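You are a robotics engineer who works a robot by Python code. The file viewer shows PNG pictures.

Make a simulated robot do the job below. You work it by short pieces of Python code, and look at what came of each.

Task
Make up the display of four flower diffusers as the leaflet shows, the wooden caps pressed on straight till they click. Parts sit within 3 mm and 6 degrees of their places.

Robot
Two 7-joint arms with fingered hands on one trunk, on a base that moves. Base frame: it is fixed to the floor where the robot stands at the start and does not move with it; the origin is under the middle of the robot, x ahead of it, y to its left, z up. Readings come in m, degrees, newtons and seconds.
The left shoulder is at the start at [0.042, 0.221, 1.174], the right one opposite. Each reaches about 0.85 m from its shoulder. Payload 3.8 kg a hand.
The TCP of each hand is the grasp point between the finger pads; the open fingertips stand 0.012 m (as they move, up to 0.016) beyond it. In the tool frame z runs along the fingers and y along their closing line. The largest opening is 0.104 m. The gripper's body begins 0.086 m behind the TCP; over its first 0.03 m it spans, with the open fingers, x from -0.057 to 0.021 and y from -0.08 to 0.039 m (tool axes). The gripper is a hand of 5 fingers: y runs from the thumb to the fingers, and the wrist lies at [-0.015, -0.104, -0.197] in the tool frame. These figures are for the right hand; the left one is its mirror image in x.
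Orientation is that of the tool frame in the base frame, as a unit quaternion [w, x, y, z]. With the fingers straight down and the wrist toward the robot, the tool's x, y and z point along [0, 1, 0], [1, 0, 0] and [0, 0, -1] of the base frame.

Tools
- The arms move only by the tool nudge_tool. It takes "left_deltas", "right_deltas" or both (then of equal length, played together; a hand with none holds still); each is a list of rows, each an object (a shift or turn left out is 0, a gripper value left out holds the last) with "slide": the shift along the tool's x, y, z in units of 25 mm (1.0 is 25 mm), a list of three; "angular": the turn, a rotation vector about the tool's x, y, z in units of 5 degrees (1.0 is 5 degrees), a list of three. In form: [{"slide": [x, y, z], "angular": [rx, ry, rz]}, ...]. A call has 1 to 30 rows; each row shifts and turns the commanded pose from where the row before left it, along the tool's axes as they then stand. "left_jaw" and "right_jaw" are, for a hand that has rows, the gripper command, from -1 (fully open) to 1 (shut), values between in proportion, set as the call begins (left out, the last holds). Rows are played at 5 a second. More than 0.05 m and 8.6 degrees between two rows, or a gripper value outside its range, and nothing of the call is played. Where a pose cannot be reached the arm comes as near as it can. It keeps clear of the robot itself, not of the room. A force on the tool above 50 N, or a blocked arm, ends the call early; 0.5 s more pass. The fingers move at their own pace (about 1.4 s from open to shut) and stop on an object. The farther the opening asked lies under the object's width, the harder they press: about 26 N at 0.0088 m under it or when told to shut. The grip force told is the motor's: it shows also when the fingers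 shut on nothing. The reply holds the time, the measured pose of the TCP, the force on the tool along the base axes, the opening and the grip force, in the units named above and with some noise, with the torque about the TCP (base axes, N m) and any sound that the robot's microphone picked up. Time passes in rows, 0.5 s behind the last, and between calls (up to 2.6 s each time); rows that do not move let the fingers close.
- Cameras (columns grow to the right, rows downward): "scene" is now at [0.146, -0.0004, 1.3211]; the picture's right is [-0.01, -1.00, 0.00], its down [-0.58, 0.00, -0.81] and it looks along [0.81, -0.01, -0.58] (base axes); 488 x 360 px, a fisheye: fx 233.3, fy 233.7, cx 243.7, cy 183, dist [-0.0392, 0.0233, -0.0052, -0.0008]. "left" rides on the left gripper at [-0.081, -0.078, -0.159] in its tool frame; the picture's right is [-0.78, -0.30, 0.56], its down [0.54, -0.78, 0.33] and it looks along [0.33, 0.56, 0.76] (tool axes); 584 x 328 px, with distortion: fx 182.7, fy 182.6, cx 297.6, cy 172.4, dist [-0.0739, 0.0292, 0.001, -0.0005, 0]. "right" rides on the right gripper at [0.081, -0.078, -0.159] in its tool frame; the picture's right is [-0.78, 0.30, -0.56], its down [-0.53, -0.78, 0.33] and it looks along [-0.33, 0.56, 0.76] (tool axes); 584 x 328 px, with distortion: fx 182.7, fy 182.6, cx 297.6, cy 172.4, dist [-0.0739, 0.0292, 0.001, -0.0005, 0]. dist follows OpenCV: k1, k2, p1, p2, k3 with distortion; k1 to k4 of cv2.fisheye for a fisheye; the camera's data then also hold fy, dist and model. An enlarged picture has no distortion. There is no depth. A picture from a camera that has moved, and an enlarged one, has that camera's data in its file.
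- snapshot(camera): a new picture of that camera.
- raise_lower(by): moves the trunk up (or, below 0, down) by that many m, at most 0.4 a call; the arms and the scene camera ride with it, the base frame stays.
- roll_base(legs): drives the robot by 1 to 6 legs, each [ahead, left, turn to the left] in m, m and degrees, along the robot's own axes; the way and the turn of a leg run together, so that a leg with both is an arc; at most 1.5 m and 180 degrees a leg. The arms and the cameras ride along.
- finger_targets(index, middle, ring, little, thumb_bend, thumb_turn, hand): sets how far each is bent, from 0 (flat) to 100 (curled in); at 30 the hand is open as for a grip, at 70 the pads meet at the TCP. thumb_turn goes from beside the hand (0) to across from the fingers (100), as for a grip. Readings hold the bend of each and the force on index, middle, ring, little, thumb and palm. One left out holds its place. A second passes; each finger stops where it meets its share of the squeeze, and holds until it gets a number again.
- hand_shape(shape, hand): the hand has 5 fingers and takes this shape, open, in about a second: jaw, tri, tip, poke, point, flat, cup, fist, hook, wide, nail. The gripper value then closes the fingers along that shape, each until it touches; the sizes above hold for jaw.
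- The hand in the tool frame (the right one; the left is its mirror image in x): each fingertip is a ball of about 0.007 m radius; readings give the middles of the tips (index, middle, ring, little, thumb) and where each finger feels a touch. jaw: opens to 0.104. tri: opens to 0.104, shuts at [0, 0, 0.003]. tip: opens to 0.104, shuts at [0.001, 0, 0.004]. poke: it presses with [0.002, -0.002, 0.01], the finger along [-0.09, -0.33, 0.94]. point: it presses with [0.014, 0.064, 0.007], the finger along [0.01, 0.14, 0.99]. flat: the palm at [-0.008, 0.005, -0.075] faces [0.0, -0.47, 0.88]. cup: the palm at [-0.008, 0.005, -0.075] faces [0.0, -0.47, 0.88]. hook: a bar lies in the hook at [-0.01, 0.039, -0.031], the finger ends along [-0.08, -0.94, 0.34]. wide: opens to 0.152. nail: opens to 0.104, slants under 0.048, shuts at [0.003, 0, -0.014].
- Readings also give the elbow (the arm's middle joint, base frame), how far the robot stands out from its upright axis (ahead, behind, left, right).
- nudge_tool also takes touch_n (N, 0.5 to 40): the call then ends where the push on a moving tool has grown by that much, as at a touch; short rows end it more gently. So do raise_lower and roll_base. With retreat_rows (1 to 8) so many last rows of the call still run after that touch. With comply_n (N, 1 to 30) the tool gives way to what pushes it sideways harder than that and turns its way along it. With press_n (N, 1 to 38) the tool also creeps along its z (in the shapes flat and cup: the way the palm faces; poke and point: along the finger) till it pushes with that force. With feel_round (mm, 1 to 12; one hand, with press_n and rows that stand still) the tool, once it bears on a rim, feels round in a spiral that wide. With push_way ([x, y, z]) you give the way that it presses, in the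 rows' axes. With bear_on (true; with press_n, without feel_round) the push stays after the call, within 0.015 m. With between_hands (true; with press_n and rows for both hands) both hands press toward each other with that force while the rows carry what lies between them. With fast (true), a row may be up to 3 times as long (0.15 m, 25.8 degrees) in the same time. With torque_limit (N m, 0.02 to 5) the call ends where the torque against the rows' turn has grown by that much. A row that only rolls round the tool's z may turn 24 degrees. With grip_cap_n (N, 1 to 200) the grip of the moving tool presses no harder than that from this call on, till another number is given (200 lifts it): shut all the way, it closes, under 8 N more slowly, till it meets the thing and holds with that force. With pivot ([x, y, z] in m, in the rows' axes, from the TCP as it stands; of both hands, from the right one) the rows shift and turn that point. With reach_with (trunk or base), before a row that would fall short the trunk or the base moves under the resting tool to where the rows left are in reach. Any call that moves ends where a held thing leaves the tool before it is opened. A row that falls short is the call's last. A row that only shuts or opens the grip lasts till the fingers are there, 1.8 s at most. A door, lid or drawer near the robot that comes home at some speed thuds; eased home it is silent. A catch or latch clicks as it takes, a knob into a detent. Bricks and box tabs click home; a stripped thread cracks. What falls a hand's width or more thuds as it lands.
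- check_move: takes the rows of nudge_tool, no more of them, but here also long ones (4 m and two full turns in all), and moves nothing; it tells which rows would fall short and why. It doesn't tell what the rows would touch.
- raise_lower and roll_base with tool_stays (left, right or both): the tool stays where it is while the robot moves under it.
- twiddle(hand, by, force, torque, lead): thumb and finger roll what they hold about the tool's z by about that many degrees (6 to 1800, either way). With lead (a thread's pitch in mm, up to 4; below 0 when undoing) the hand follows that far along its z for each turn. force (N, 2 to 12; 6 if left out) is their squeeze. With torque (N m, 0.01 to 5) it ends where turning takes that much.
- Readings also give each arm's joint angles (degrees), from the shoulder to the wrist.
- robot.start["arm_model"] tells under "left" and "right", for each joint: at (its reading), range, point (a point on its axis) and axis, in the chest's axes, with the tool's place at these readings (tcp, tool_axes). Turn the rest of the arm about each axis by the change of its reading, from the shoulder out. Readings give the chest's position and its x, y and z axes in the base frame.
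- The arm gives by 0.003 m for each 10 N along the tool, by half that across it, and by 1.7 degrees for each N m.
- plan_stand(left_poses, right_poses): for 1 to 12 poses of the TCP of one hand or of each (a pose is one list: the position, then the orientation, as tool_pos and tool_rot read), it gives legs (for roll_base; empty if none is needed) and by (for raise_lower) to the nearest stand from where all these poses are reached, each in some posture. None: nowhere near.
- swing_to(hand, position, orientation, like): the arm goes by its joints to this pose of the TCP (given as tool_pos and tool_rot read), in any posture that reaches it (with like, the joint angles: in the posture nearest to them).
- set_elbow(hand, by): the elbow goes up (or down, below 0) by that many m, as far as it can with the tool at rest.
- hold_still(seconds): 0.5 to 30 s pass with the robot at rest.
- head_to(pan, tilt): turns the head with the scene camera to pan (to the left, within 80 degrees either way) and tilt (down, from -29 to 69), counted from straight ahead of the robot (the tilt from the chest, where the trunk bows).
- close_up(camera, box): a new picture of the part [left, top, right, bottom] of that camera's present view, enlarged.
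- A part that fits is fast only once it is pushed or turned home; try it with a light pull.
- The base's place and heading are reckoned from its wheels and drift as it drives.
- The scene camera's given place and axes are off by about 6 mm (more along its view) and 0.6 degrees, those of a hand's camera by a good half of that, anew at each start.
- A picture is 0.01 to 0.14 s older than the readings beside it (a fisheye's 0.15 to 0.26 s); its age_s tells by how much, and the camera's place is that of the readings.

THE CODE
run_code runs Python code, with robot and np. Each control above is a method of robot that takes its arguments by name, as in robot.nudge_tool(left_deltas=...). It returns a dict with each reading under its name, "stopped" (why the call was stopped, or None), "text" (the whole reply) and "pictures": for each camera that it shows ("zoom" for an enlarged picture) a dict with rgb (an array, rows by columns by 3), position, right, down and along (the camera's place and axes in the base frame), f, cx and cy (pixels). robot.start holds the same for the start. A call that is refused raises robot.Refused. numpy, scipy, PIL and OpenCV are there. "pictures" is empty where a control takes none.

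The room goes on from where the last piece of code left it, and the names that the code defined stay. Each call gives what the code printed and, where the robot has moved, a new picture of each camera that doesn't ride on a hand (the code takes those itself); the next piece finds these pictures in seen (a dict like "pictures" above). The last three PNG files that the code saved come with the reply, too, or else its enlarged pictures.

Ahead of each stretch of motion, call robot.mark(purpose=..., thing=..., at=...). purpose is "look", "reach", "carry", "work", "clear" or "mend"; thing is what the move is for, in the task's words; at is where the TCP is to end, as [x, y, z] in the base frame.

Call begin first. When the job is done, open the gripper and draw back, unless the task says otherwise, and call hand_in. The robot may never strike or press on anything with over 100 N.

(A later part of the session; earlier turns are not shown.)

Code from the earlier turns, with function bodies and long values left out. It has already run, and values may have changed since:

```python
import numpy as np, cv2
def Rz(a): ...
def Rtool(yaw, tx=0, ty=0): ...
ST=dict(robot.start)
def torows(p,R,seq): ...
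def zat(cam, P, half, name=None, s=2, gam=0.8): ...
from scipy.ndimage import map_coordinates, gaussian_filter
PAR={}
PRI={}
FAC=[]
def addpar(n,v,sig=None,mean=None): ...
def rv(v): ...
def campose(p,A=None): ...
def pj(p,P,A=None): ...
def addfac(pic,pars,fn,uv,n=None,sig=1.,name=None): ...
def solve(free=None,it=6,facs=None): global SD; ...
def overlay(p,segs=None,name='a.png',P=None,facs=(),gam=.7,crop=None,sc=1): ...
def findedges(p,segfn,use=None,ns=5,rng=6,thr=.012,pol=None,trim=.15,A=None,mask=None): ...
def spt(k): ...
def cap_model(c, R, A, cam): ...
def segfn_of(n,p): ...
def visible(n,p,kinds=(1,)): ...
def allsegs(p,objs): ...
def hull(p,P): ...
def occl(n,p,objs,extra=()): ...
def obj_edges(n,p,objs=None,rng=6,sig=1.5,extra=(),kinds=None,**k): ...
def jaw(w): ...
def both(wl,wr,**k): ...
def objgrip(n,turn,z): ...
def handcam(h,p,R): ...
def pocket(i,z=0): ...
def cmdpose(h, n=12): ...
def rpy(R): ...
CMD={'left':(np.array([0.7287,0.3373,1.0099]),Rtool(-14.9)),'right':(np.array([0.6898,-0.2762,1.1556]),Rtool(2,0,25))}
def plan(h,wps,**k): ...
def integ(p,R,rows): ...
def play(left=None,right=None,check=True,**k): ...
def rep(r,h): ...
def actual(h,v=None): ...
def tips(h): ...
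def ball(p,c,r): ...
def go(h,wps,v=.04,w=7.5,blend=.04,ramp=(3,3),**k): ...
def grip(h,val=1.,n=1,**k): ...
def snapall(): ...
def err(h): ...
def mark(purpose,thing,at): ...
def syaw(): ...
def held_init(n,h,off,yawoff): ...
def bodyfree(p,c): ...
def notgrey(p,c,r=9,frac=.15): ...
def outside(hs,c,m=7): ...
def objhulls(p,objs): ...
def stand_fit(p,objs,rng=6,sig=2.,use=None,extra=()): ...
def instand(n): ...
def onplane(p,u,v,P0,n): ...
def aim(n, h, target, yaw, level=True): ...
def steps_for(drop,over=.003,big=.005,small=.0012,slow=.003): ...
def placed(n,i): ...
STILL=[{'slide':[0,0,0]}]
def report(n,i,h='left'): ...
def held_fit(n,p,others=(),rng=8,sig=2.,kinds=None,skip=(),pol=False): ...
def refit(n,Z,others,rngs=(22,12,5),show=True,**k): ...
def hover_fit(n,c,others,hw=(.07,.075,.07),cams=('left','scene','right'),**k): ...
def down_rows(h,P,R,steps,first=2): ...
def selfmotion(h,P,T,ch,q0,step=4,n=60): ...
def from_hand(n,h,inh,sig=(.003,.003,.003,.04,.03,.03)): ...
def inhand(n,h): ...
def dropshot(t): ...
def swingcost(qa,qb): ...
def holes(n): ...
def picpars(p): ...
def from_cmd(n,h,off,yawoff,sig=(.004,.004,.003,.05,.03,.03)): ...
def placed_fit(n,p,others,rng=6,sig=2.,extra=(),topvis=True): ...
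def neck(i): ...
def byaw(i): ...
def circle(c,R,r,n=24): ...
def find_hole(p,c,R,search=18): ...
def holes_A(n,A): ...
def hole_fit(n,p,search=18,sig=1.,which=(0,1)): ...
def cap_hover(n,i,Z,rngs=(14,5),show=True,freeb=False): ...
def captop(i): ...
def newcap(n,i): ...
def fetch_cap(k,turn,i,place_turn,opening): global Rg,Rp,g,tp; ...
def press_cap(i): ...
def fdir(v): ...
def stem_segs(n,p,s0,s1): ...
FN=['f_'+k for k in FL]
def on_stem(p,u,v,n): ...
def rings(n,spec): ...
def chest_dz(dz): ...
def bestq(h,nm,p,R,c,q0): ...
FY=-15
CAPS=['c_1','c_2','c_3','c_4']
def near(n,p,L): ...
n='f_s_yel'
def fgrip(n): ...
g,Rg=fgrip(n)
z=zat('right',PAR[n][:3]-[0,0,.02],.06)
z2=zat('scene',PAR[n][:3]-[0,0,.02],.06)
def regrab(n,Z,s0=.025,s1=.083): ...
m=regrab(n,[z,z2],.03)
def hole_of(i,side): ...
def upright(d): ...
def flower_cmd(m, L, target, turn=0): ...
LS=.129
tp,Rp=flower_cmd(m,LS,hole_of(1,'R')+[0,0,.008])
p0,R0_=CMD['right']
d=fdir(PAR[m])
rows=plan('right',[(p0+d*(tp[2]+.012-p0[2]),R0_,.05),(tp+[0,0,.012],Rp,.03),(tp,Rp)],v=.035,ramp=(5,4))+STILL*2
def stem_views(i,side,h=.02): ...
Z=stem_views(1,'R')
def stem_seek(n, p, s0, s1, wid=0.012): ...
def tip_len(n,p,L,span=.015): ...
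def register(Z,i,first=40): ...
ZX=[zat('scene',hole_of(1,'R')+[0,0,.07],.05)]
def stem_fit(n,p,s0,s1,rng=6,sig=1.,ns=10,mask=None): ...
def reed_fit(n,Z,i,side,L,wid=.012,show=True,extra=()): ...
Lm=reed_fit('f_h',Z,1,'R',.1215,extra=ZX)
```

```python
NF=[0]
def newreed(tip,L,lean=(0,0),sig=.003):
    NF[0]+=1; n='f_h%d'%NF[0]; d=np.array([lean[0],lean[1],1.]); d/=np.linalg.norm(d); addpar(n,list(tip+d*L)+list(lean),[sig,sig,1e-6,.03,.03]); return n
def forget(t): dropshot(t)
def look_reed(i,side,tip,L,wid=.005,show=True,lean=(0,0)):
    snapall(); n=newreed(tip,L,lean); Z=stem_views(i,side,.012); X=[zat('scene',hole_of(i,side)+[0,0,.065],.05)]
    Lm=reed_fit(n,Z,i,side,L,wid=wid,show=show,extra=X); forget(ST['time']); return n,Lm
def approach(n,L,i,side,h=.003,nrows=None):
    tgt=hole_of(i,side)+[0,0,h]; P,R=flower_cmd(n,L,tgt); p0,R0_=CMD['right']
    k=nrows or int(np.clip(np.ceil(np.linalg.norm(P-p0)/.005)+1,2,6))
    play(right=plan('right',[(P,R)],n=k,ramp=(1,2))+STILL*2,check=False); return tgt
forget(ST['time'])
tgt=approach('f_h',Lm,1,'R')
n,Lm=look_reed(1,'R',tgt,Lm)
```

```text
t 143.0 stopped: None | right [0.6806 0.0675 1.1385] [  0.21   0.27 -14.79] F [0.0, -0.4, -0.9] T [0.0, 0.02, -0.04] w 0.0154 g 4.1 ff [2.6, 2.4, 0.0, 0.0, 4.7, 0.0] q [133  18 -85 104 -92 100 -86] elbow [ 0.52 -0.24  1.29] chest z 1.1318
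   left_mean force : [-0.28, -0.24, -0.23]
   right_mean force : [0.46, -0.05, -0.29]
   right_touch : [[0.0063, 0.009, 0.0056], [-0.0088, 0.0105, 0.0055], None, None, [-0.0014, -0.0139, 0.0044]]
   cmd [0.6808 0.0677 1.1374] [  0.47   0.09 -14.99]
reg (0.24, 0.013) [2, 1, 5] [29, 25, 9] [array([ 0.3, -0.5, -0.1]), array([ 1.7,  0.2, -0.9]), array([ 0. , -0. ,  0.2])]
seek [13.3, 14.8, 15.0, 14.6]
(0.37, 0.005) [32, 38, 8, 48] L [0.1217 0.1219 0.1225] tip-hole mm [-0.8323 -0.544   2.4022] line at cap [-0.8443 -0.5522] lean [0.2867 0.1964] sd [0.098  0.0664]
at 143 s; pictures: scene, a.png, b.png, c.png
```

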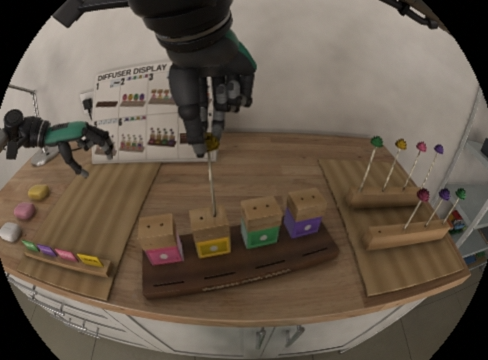

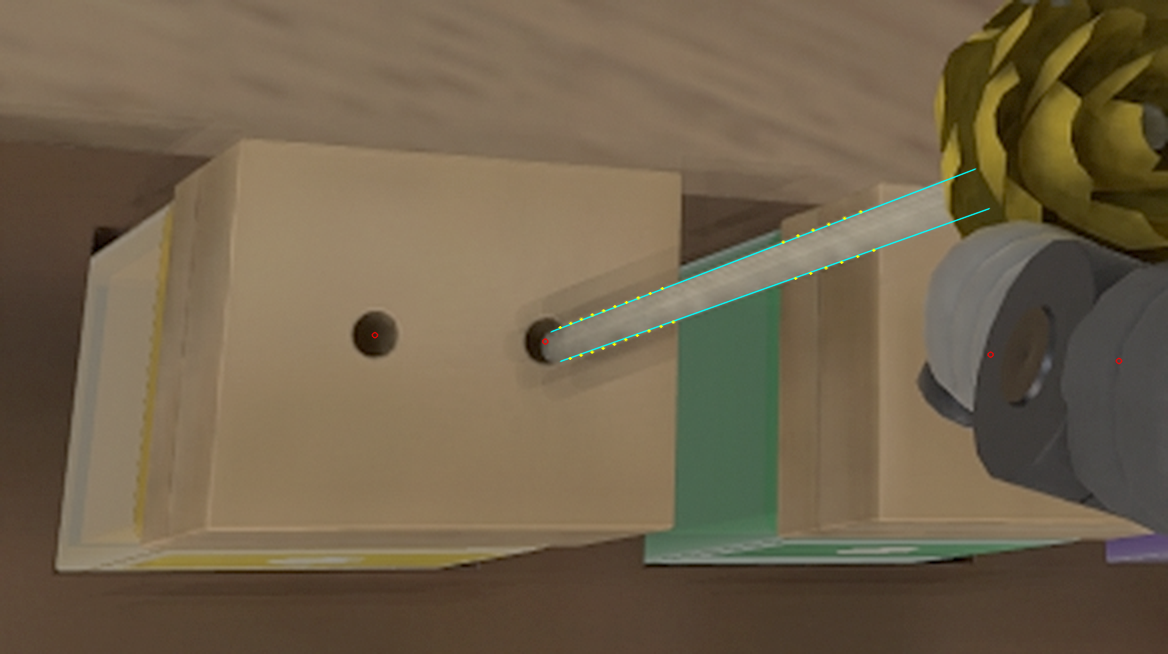

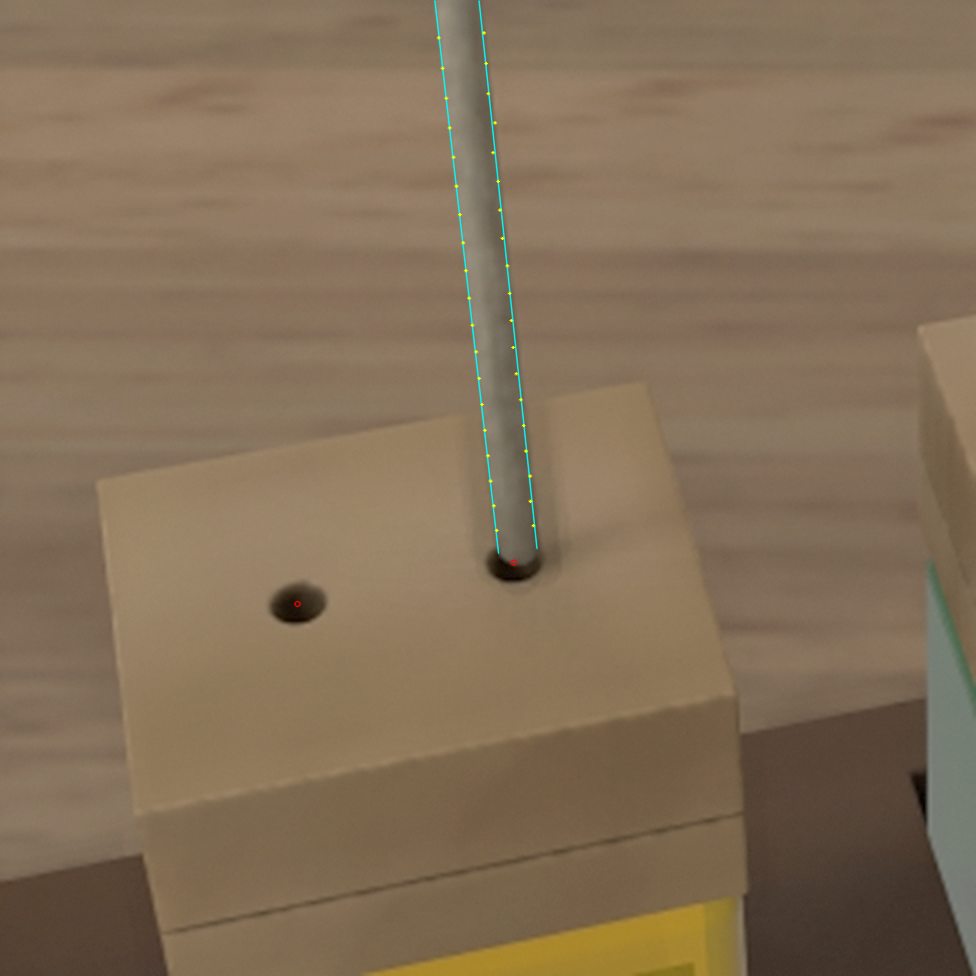

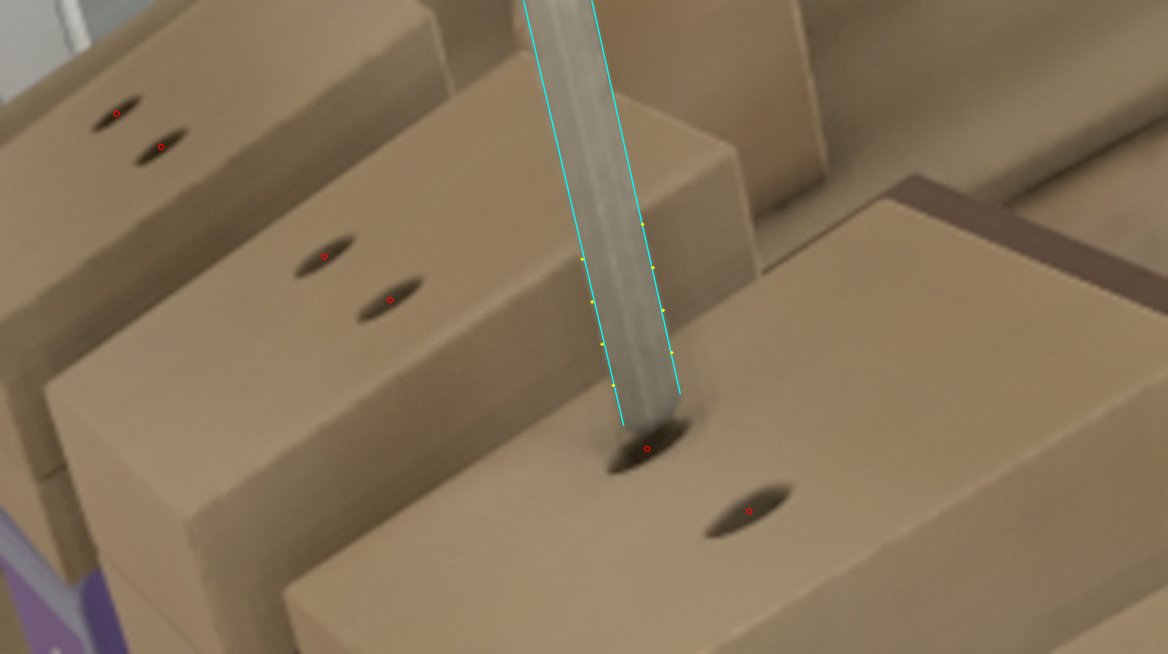

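```python
def enter(n,L,i,side,deep=.008,rest=None,**k):
    hole=hole_of(i,side); d=fdir(PAR[n]); tip=PAR[n][:3]-d*L; p0,R0_=CMD['right']; c=np.r_[(hole-tip)[:2],0]; h=tip[2]-hole[2]
    zs=[0]+list(np.linspace(0,h+deep,int(np.ceil((h+deep)/.0025))+1)[1:])
    seq=[(p0+c-[0,0,z],R0_) for z in zs]
    if rest:
        top=p0+c-[0,0,zs[-1]]; k2=int(np.ceil((rest-deep-.003)/.005)); sh=np.r_[-(d[:2]/d[2]),0]
        for z in list(np.linspace(0,rest-deep-.003,k2+1)[1:])+[rest-deep-.003+.0012*j for j in range(1,6)]: seq.append((top+sh*z-[0,0,z],R0_))
    z0=p0[2]-h
    r=play(right=torows(p0,R0_,seq),touch_n=1.5,**k); print('depth below cap top mm',(z0-CMD['right'][0][2])*1000); return r,z0
r,z0=enter(n,Lm,1,'R')
snapall(); Z=stem_views(1,'R',.012)
for p,nm in zip(Z,('a.png','b.png','c.png')): overlay(p,None,nm)
```

```text
t 144.6 stopped: None | right [0.6837 0.0677 1.1259] [  0.23   0.11 -14.79] F [0.6, 0.9, 0.6] T [0.0, 0.0, 0.01] w 0.0161 g 3.8 ff [3.0, 2.3, 0.0, 0.0, 5.2, 0.0] q [132  18 -86 106 -93  99 -85] elbow [ 0.52 -0.25  1.28] chest z 1.1318
   right_touch : [[0.0055, 0.0093, 0.0048], [-0.0079, 0.0103, 0.0046], None, None, [-0.0009, -0.0134, 0.0029]]
   cmd [0.6817 0.0682 1.127 ] [  0.47   0.09 -14.99]
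depth below cap top mm 8.000000000000007
at 145 s; pictures: scene, a.png, b.png, c.png
```

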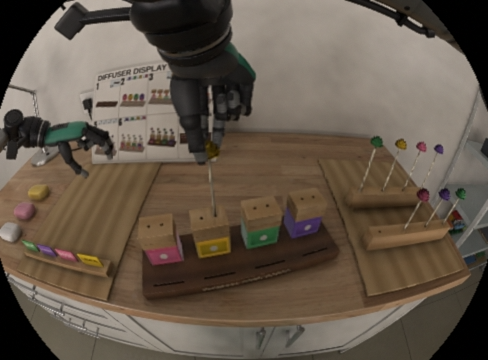

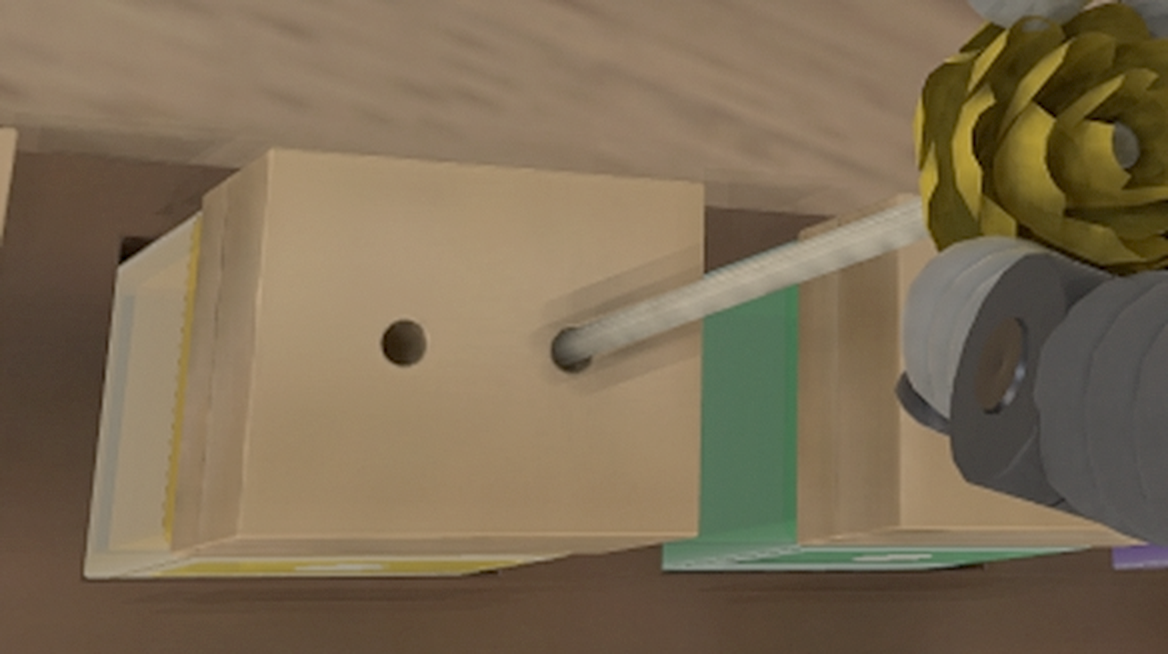

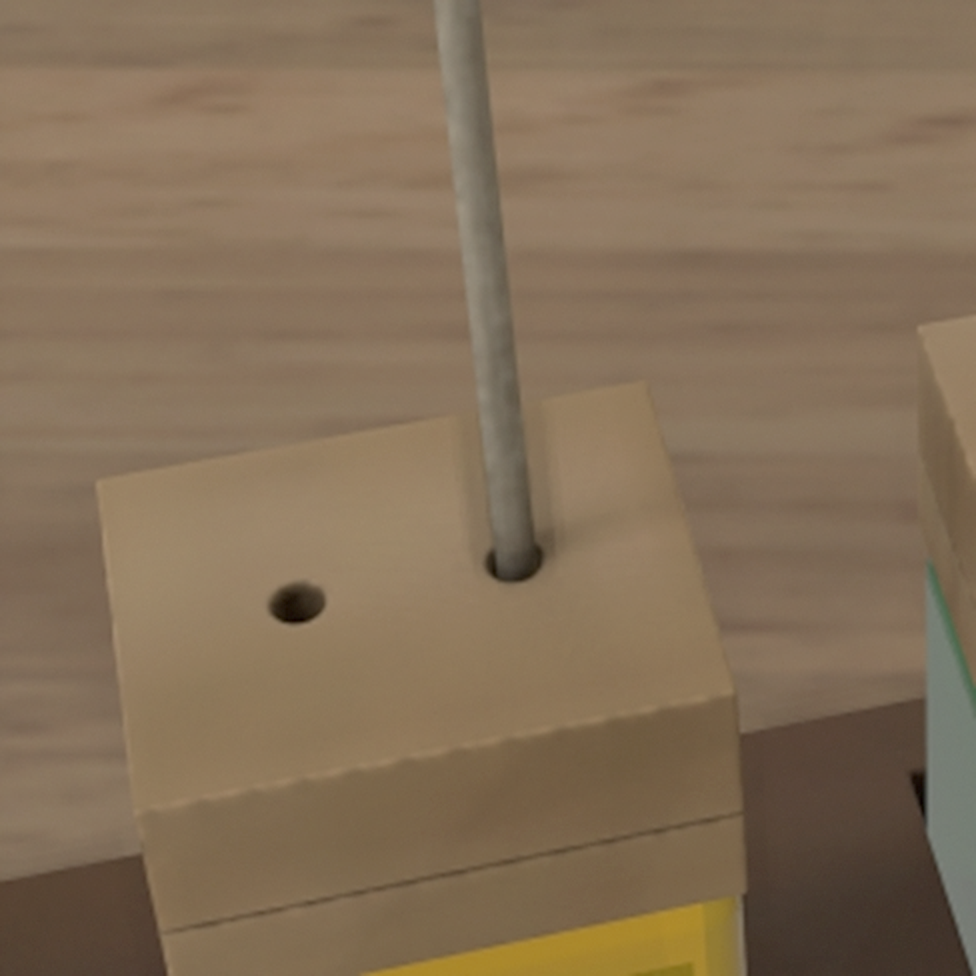

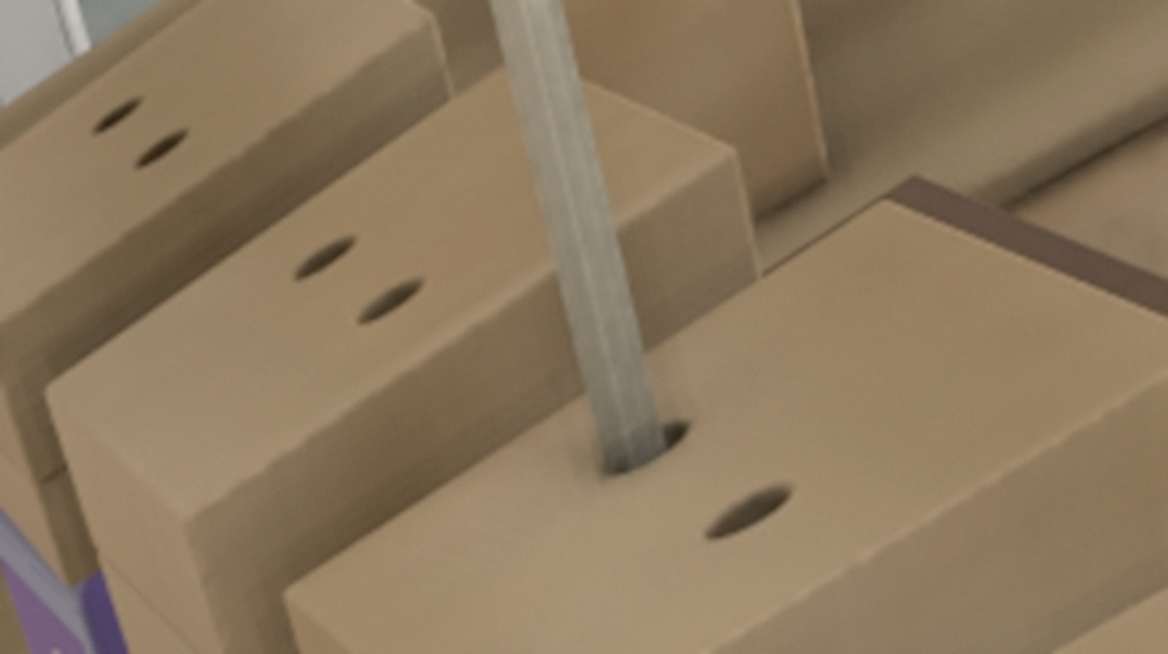

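```python
p0,R0_=CMD['right']; c=np.array([-.0012,-.0002,0])
zs=list(np.linspace(0,.064,14)[1:])+[.064+.0018*j for j in range(1,10)]
seq=[(p0+c*min(1,(j+1)/3)-[0,0,z],R0_) for j,z in enumerate(zs)]
mark('carry','short yellow flower',p0-[0,0,.073])
r=play(right=torows(p0,R0_,seq),touch_n=1.5); print('depth below cap top mm',(z0-CMD['right'][0][2])*1000)
snapall(); zat('scene',hole_of(1,'R')+[0,0,.01],.07,'a.png'); zat('right',hole_of(1,'R')+[0,0,.02],.05,'b.png');
```

```text
t 149.0 stopped: stopped in row 19 (right hand): the force on the tool changed by as much as was asked; the commanded pose now lies on the row's line, as far along as the tool got | right [0.6807 0.068  1.0569] [  0.21   0.27 -14.79] F [-0.6, -0.2, 1.1] T [-0.02, 0.0, 0.02] w 0.0161 g 3.5 ff [3.3, 2.6, 0.0, 0.0, 5.5, 0.0] q [127  18 -91 112 -99  95 -79] elbow [ 0.53 -0.25  1.26] chest z 1.1318
   right_touch : [[0.0052, 0.0092, 0.0058], [-0.0083, 0.0111, 0.005], None, None, [-0.001, -0.0138, 0.004]]
   stopped in row 19 (right hand) : the force on the tool changed by as much as was asked; the commanded pose now lies on the row's line, as far along as the tool got
   cmd [0.6802 0.0687 1.0563] [  0.46   0.08 -15.02]
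depth below cap top mm 78.70031120826381
at 149 s; pictures: scene, a.png, b.png
```

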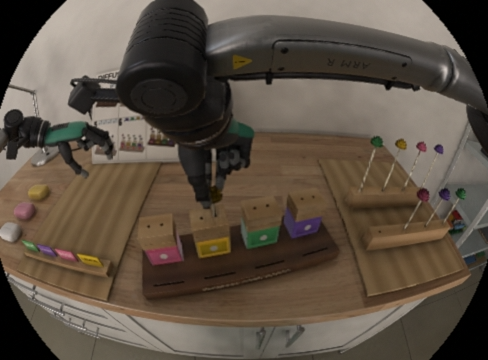

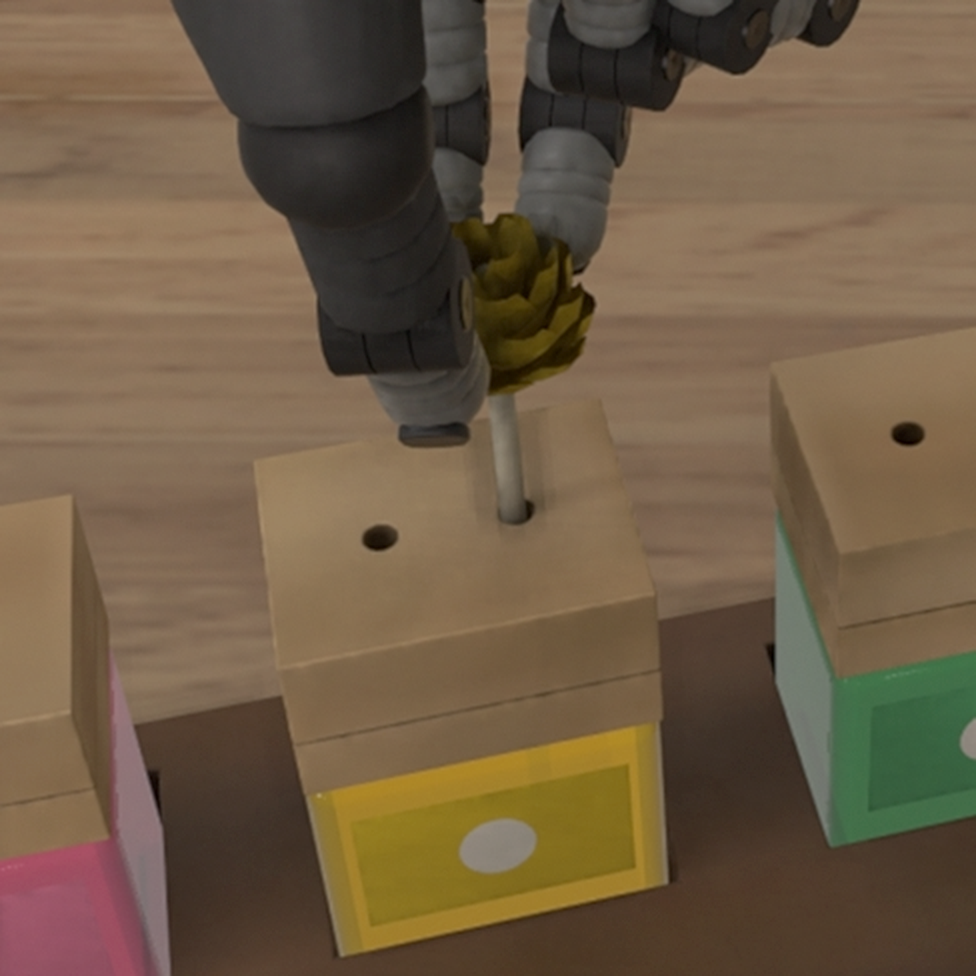

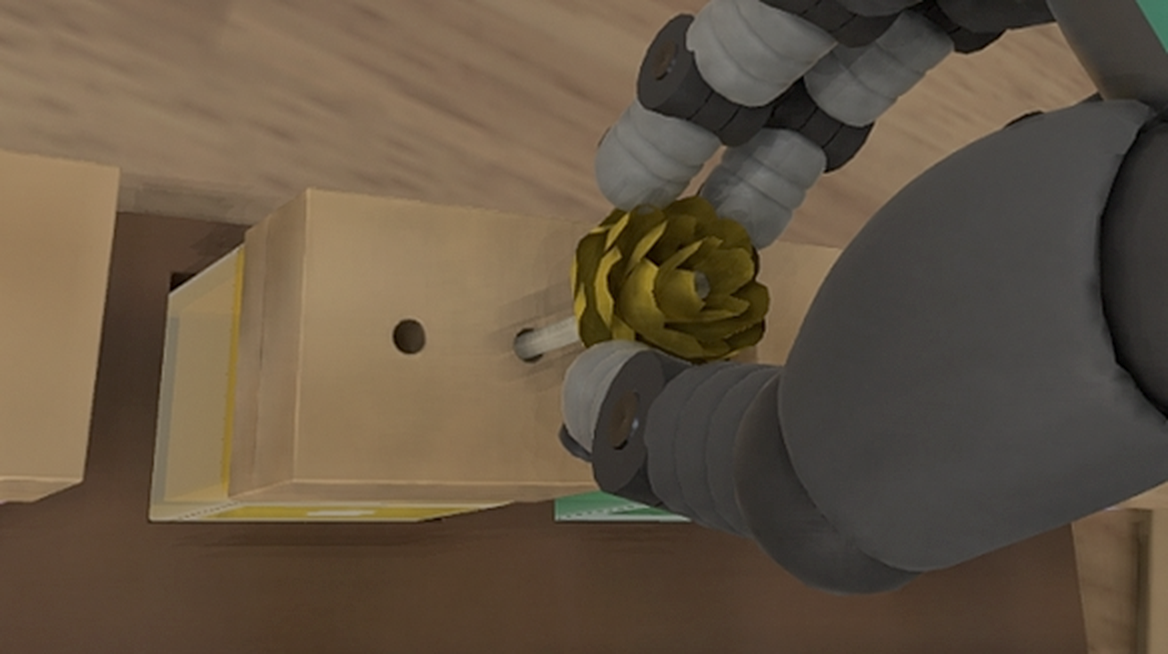

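```python
INH=np.array([-.002,-.002,.0065]); FLOOR=.079; PLACED=[]
NAME={'s':'short','t':'tall'}; COL={'pink':'pink','yel':'yellow','grn':'green','pur':'purple'}; IDX={'pink':0,'yel':1,'grn':2,'pur':3}
def fname(k): return NAME[k[0]]+' '+COL[k[2:]]+' flower'
def fetch_flower(k,prev,ztr,via=(),yaw=None,back=()):
    global g,Rg
    n='f_'+k; i=IDX[k[2:]]; side='R' if k[0]=='s' else 'L'; L=.1216+(0 if k[0]=='s' else .036)
    Rg=Rtool(FY if yaw is None else yaw); g=PAR[n][:3]-Rg@(INH*[.6,1,1])
    p0,R0_=CMD['right']
    mark('clear',fname(prev),[p0[0],p0[1],ztr]); mark('reach',fname(k),g)
    play(right=STILL+plan('right',[(np.r_[p0[:2],ztr],R0_,.022)]+[(np.r_[v,ztr],Rg,.06) for v in back]+[(np.r_[g[:2],ztr],Rg,.028),(g,Rg)])+STILL,right_jaw=jaw(.050))
    snapall(); z=zat('right',PAR[n][:3]-[0,0,.02],.06); T=tips('right')
    overlay(z,rings(n,[(.003,.015)])+list(stem_segs(n,z,0,PAR[n][2]-.955)(PAR))+sum([ball(z,T[j],.007) for j in(0,1,4)],[]),'d.png')
    return n,i,side,L
def carry_flower(k,i,side,L,via=(),h=.007):
    p0,R0_=CMD['right']; Rp=Rtool(FY); tip=hole_of(i,side)+[0,0,h]; tp=tip-Rp@(INH+[0,0,L]); zc=tp[2]+.010
    rows=plan('right',[(np.r_[p0[:2],zc],R0_,.045)]+[(np.r_[v,zc],Rp,.06) for v in via]+[(np.r_[tp[:2],zc],Rp,.02),(tp,Rp)],v=.035,ramp=(5,4))+STILL*2
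    c=robot.check_move(right_deltas=rows); assert 'every row' in c['text'],c['text']
    grip('right',1.,n=2,grip_cap_n=4); ff=ST['right_finger forces']; assert min(ff[0],ff[1],ff[4])>.5 and ST['right_width']>.008
    mark('carry',fname(k),tp-[0,0,h+FLOOR])
    play(right=rows,check=False)
    return look_reed(i,side,tip,L,wid=.010)
k='s_pink'; n,i,side,L=fetch_flower(k,'s_yel',1.10)
```

```text
t 153.4 stopped: None | right [ 0.6406 -0.3018  1.0478] [  0.07   0.09 -15.11] F [0.1, -0.3, -0.4] T [-0.01, 0.02, -0.07] w 0.0504 g 0.1 ff [0.0, 0.0, 0.0, 0.0, 0.0, 0.0] q [ 120   92  -86  132 -102   84 -132] elbow [ 0.27 -0.45  1.13] chest z 1.1318
   cmd [ 0.6404 -0.3017  1.0495] [  0.   0. -15.]
at 153 s; pictures: scene, d.png
```

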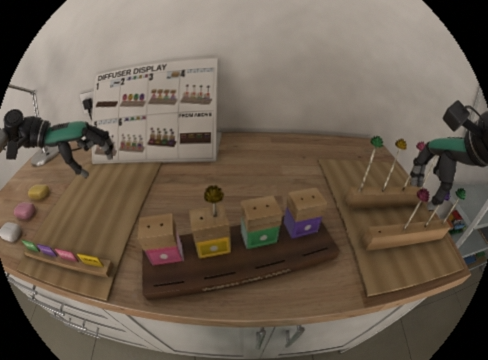

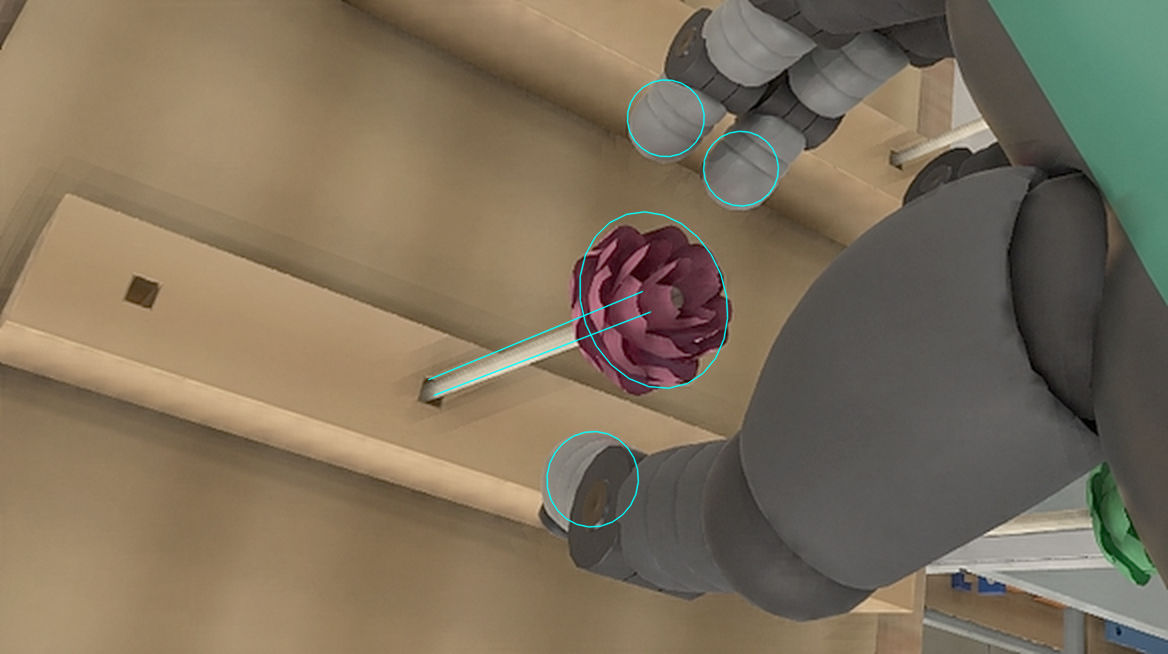

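```python
n,Lm=carry_flower(k,i,side,L,via=[(.632,.075)])
```

```text
t 155.3 stopped: None | right [ 0.6408 -0.3018  1.0475] [  0.07   0.09 -15.27] F [0.0, -0.3, -0.5] T [-0.03, -0.04, -0.04] w 0.0223 g 3.0 ff [1.2, 1.9, 0.0, 0.1, 2.6, 0.0] q [ 120   92  -86  132 -102   84 -132] elbow [ 0.27 -0.45  1.13] chest z 1.1318
   left_mean force : [0.06, -0.06, 0.15]
   right_mean force : [-0.04, 0.2, 0.05]
   right_touch : [[0.0063, 0.0097, 0.0049], [-0.0068, 0.0105, 0.0057], None, None, [-0.0011, -0.0154, 0.0038]]
   cmd [ 0.6404 -0.3017  1.0495] [  0.   0. -15.]
t 160.1 stopped: None | right [0.6691 0.1516 1.1394] [  0.07   0.09 -15.27] F [0.7, 1.5, -0.7] T [0.01, 0.0, 0.01] w 0.0221 g 4.7 ff [1.4, 2.5, 0.0, 0.0, 3.6, 0.0] q [139   2 -89  92 -87  97 -82] elbow [ 0.51 -0.16  1.31] chest z 1.132
   left_mean force : [0.01, -0.21, 0.17]
   right_mean force : [-0.05, 0.34, -0.02]
   right_touch : [[0.0061, 0.0098, 0.0041], [-0.0065, 0.0105, 0.0036], None, None, [-0.0016, -0.0151, 0.0027]]
   cmd [0.6677 0.1502 1.1416] [  0.   0. -15.]
reg (0.27, 0.012) [2, 2, 4] [29, 28, 8] [array([ 0.2,  1.4, -0.4]), array([ 1.7,  0.1, -0.9]), array([ 0.2, -0.1,  0. ])]
seek [15.0, 15.0, 15.0, 15.0]
(0.52, 0.005) [48, 34, 0, 46] L [0.121  0.1216 0.1218] tip-hole mm [0.744  3.7615 7.0071] line at cap [0.7258 3.8347] lean [ 0.1489 -0.5991] sd [0.0851 0.0717]
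at 160 s; pictures: scene, a.png, b.png, c.png
```

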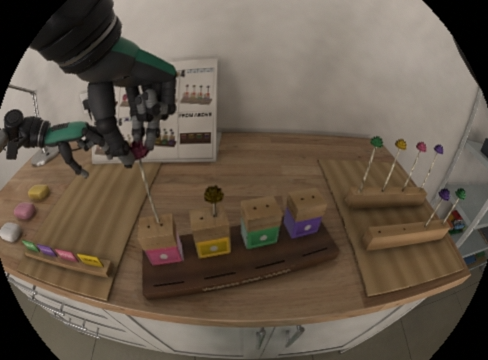

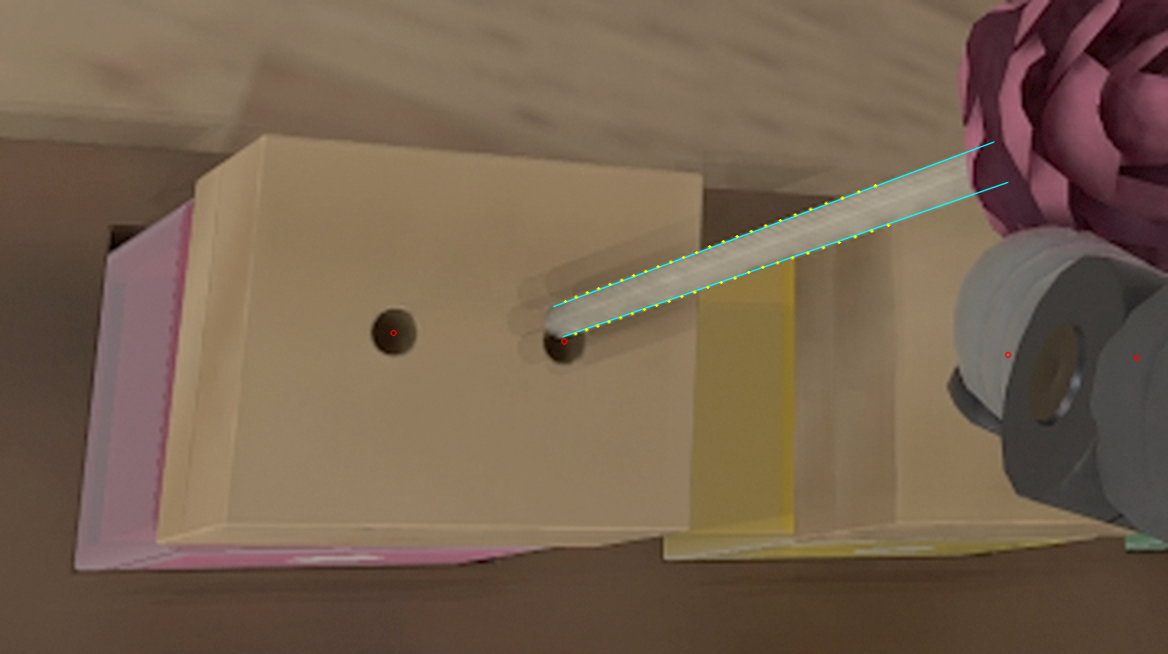

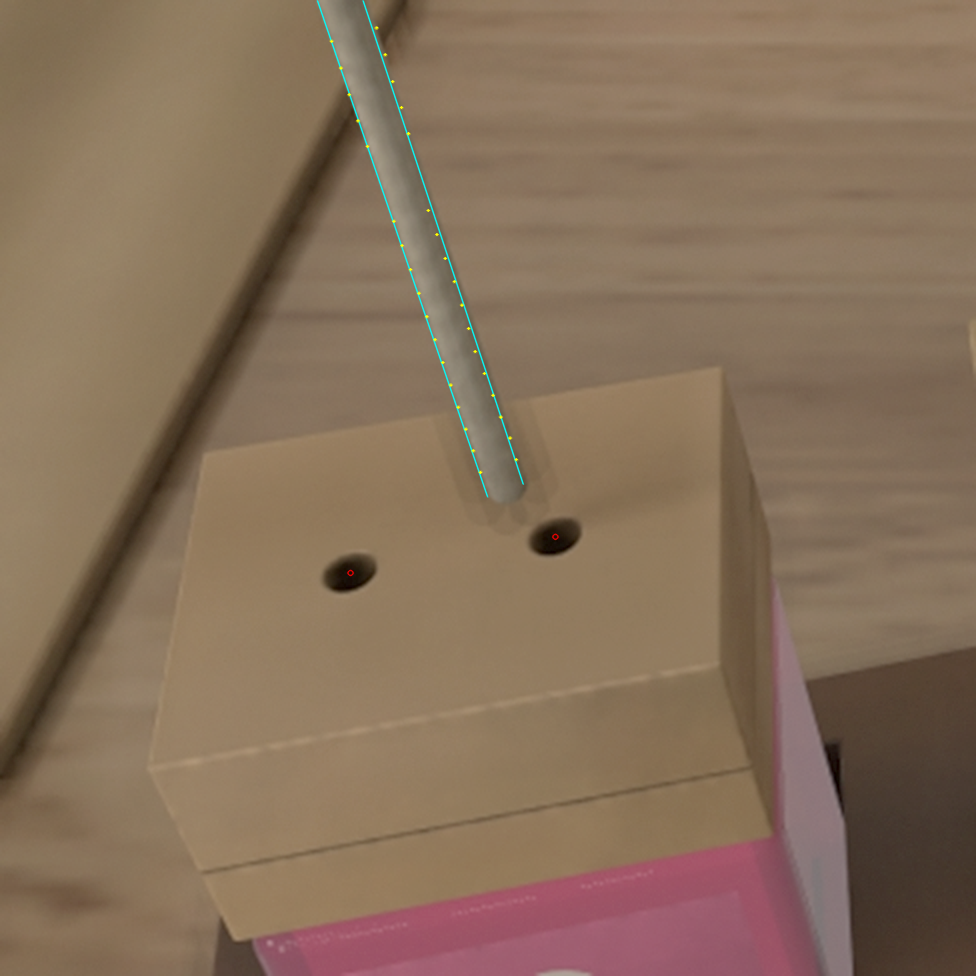

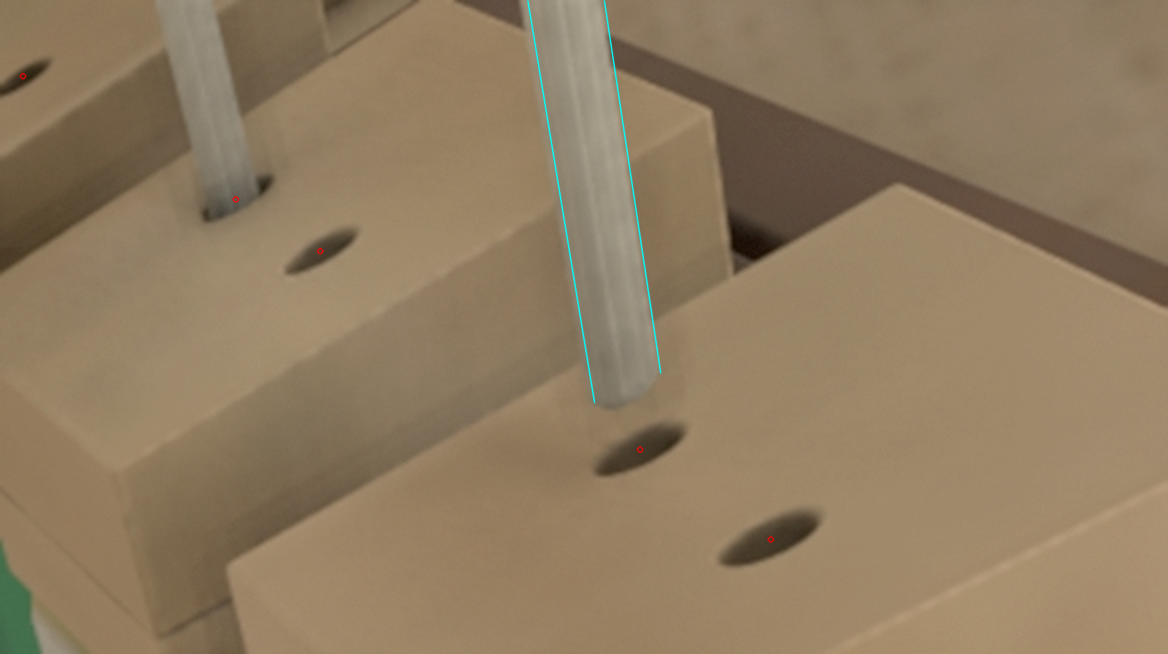

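```python
import inspect
PAR['fdim'][0]=0.00193
tgt=approach(n,Lm,i,side)
n,Lm=look_reed(i,side,tgt,Lm)
```

```text
t 161.0 stopped: None | right [0.6682 0.1479 1.1352] [ -0.51  -0.48 -15.27] F [0.4, -0.1, -0.7] T [-0.01, -0.03, 0.01] w 0.0218 g 4.0 ff [1.0, 2.5, 0.1, 0.0, 3.5, 0.0] q [139   2 -89  93 -87  97 -82] elbow [ 0.51 -0.16  1.31] chest z 1.132
   left_mean force : [-0.27, 0.0, 0.37]
   right_mean force : [0.01, 0.27, 0.13]
   right_touch : [[0.0061, 0.0103, 0.0046], [-0.0064, 0.0108, 0.0047], None, None, [-0.0003, -0.0147, 0.0037]]
   cmd [0.6666 0.1478 1.1376] [ -0.54  -0.3  -15.  ]
reg (0.22, 0.026) [2, 1, 4] [27, 28, 8] [array([ 0.3,  1.4, -0.8]), array([ 1.6,  0.1, -0.9]), array([ 0.2, -0. ,  0. ])]
seek [15.0, 15.0, 15.0, 15.0]
(0.31, 0.015) [46, 36, 0, 46] L [0.1208 0.1216 0.1226] tip-hole mm [-0.2227 -0.3459  3.0072] line at cap [-0.2435 -0.3713] lean [0.3952 0.4825] sd [0.0834 0.0697]
at 161 s; pictures: scene, a.png, b.png, c.png
```

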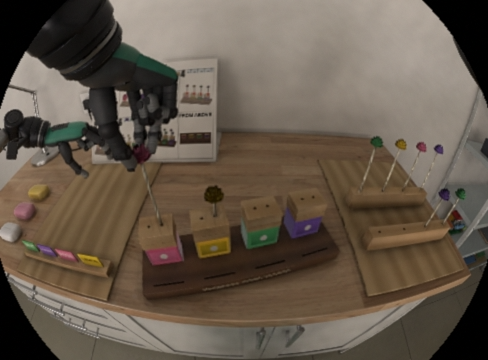

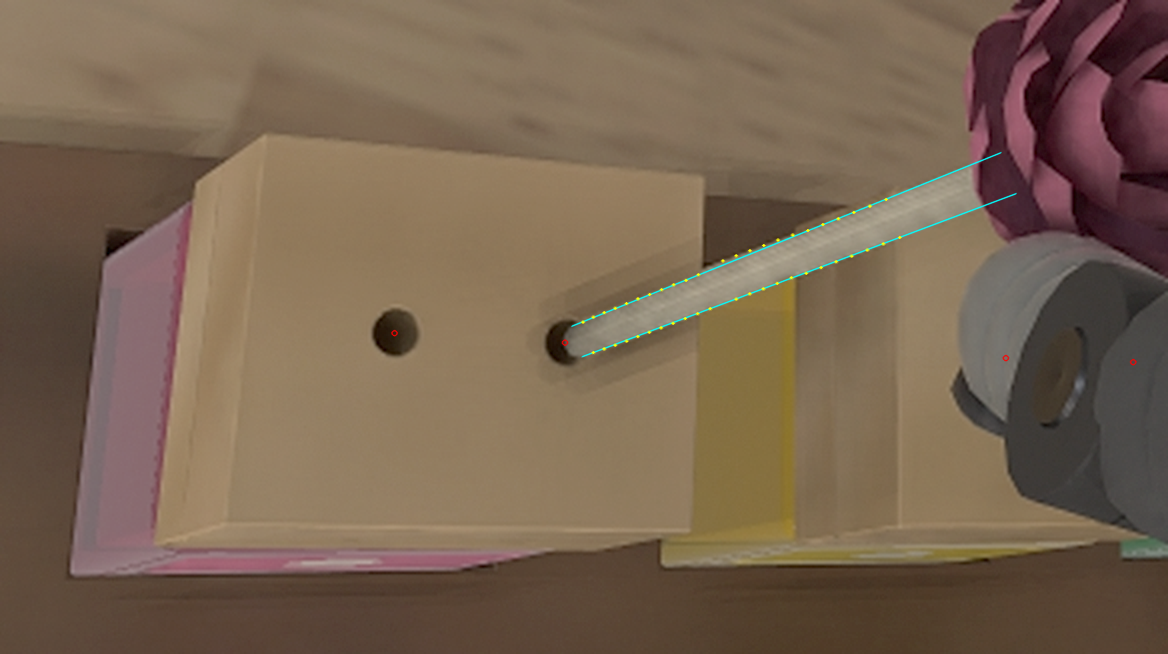

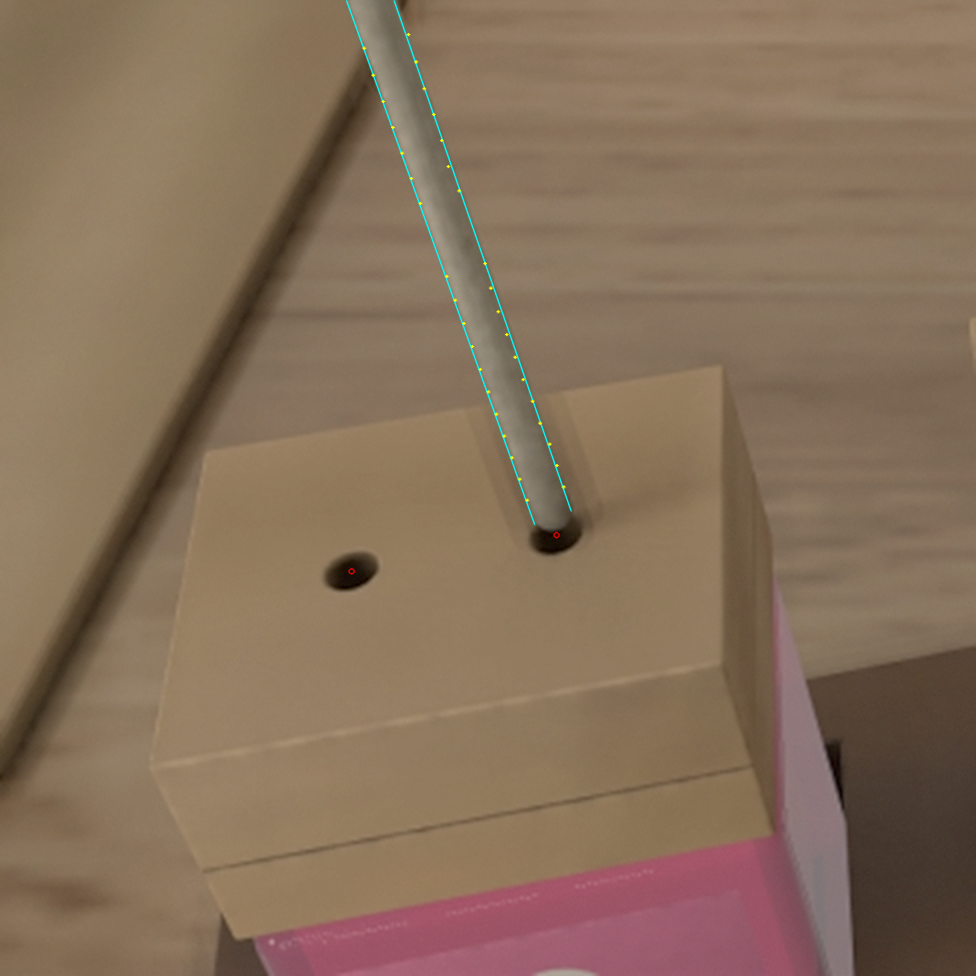

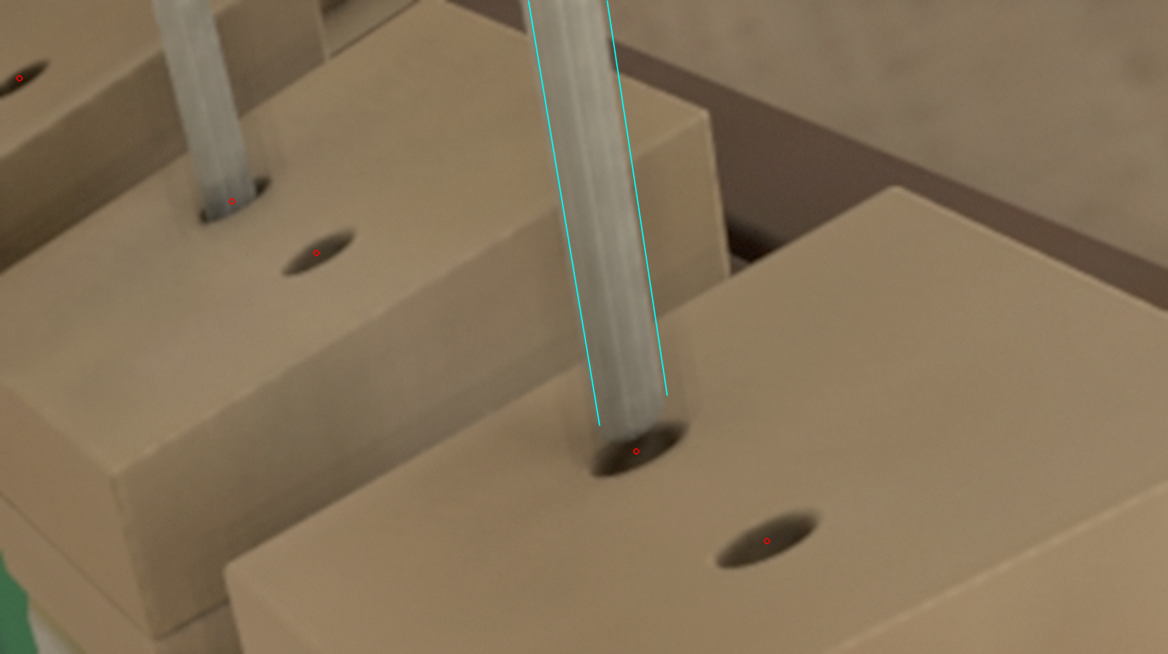

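```python
r,z0=enter(n,Lm,i,side,rest=FLOOR)
```

```text
t 166.7 stopped: stopped in row 25 (right hand): the force on the tool changed by as much as was asked; the commanded pose now lies on the row's line, as far along as the tool got | right [0.6692 0.1465 1.054 ] [ -0.51  -0.48 -15.27] F [0.7, 0.4, 1.5] T [0.03, 0.02, -0.02] w 0.02 g 3.9 ff [1.4, 2.9, 0.1, 0.1, 4.0, 0.0] q [134   2 -95 101 -93  91 -74] elbow [ 0.53 -0.16  1.29] chest z 1.132
   right_touch : [[0.0066, 0.01, 0.0048], [-0.0066, 0.0111, 0.0044], None, None, [-0.001, -0.0149, 0.0036]]
   stopped in row 25 (right hand) : the force on the tool changed by as much as was asked; the commanded pose now lies on the row's line, as far along as the tool got
   cmd [0.6682 0.1473 1.054 ] [ -0.57  -0.31 -15.02]
depth below cap top mm 80.6010522671614
at 167 s; pictures: scene
```

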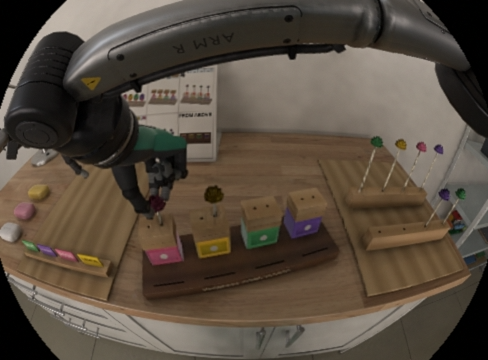

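```python
prev=k; k='s_pur'
n,i,side,L=fetch_flower(k,prev,1.105,back=[(0.64,-0.20)])
```

```text
t 172.3 stopped: None | right [ 0.6319 -0.3702  1.0496] [  0.09  -0.07 -14.95] F [-0.2, 0.3, 0.5] T [-0.02, -0.01, 0.05] w 0.0498 g 0.1 ff [0.0, 0.0, 0.1, 0.0, 0.1, 0.1] q [ 134  100  -98  126 -101   83 -146] elbow [ 0.24 -0.45  1.11] chest z 1.1321
   cmd [ 0.6324 -0.3692  1.0495] [  0.   0. -15.]
at 172 s; pictures: scene, d.png
```

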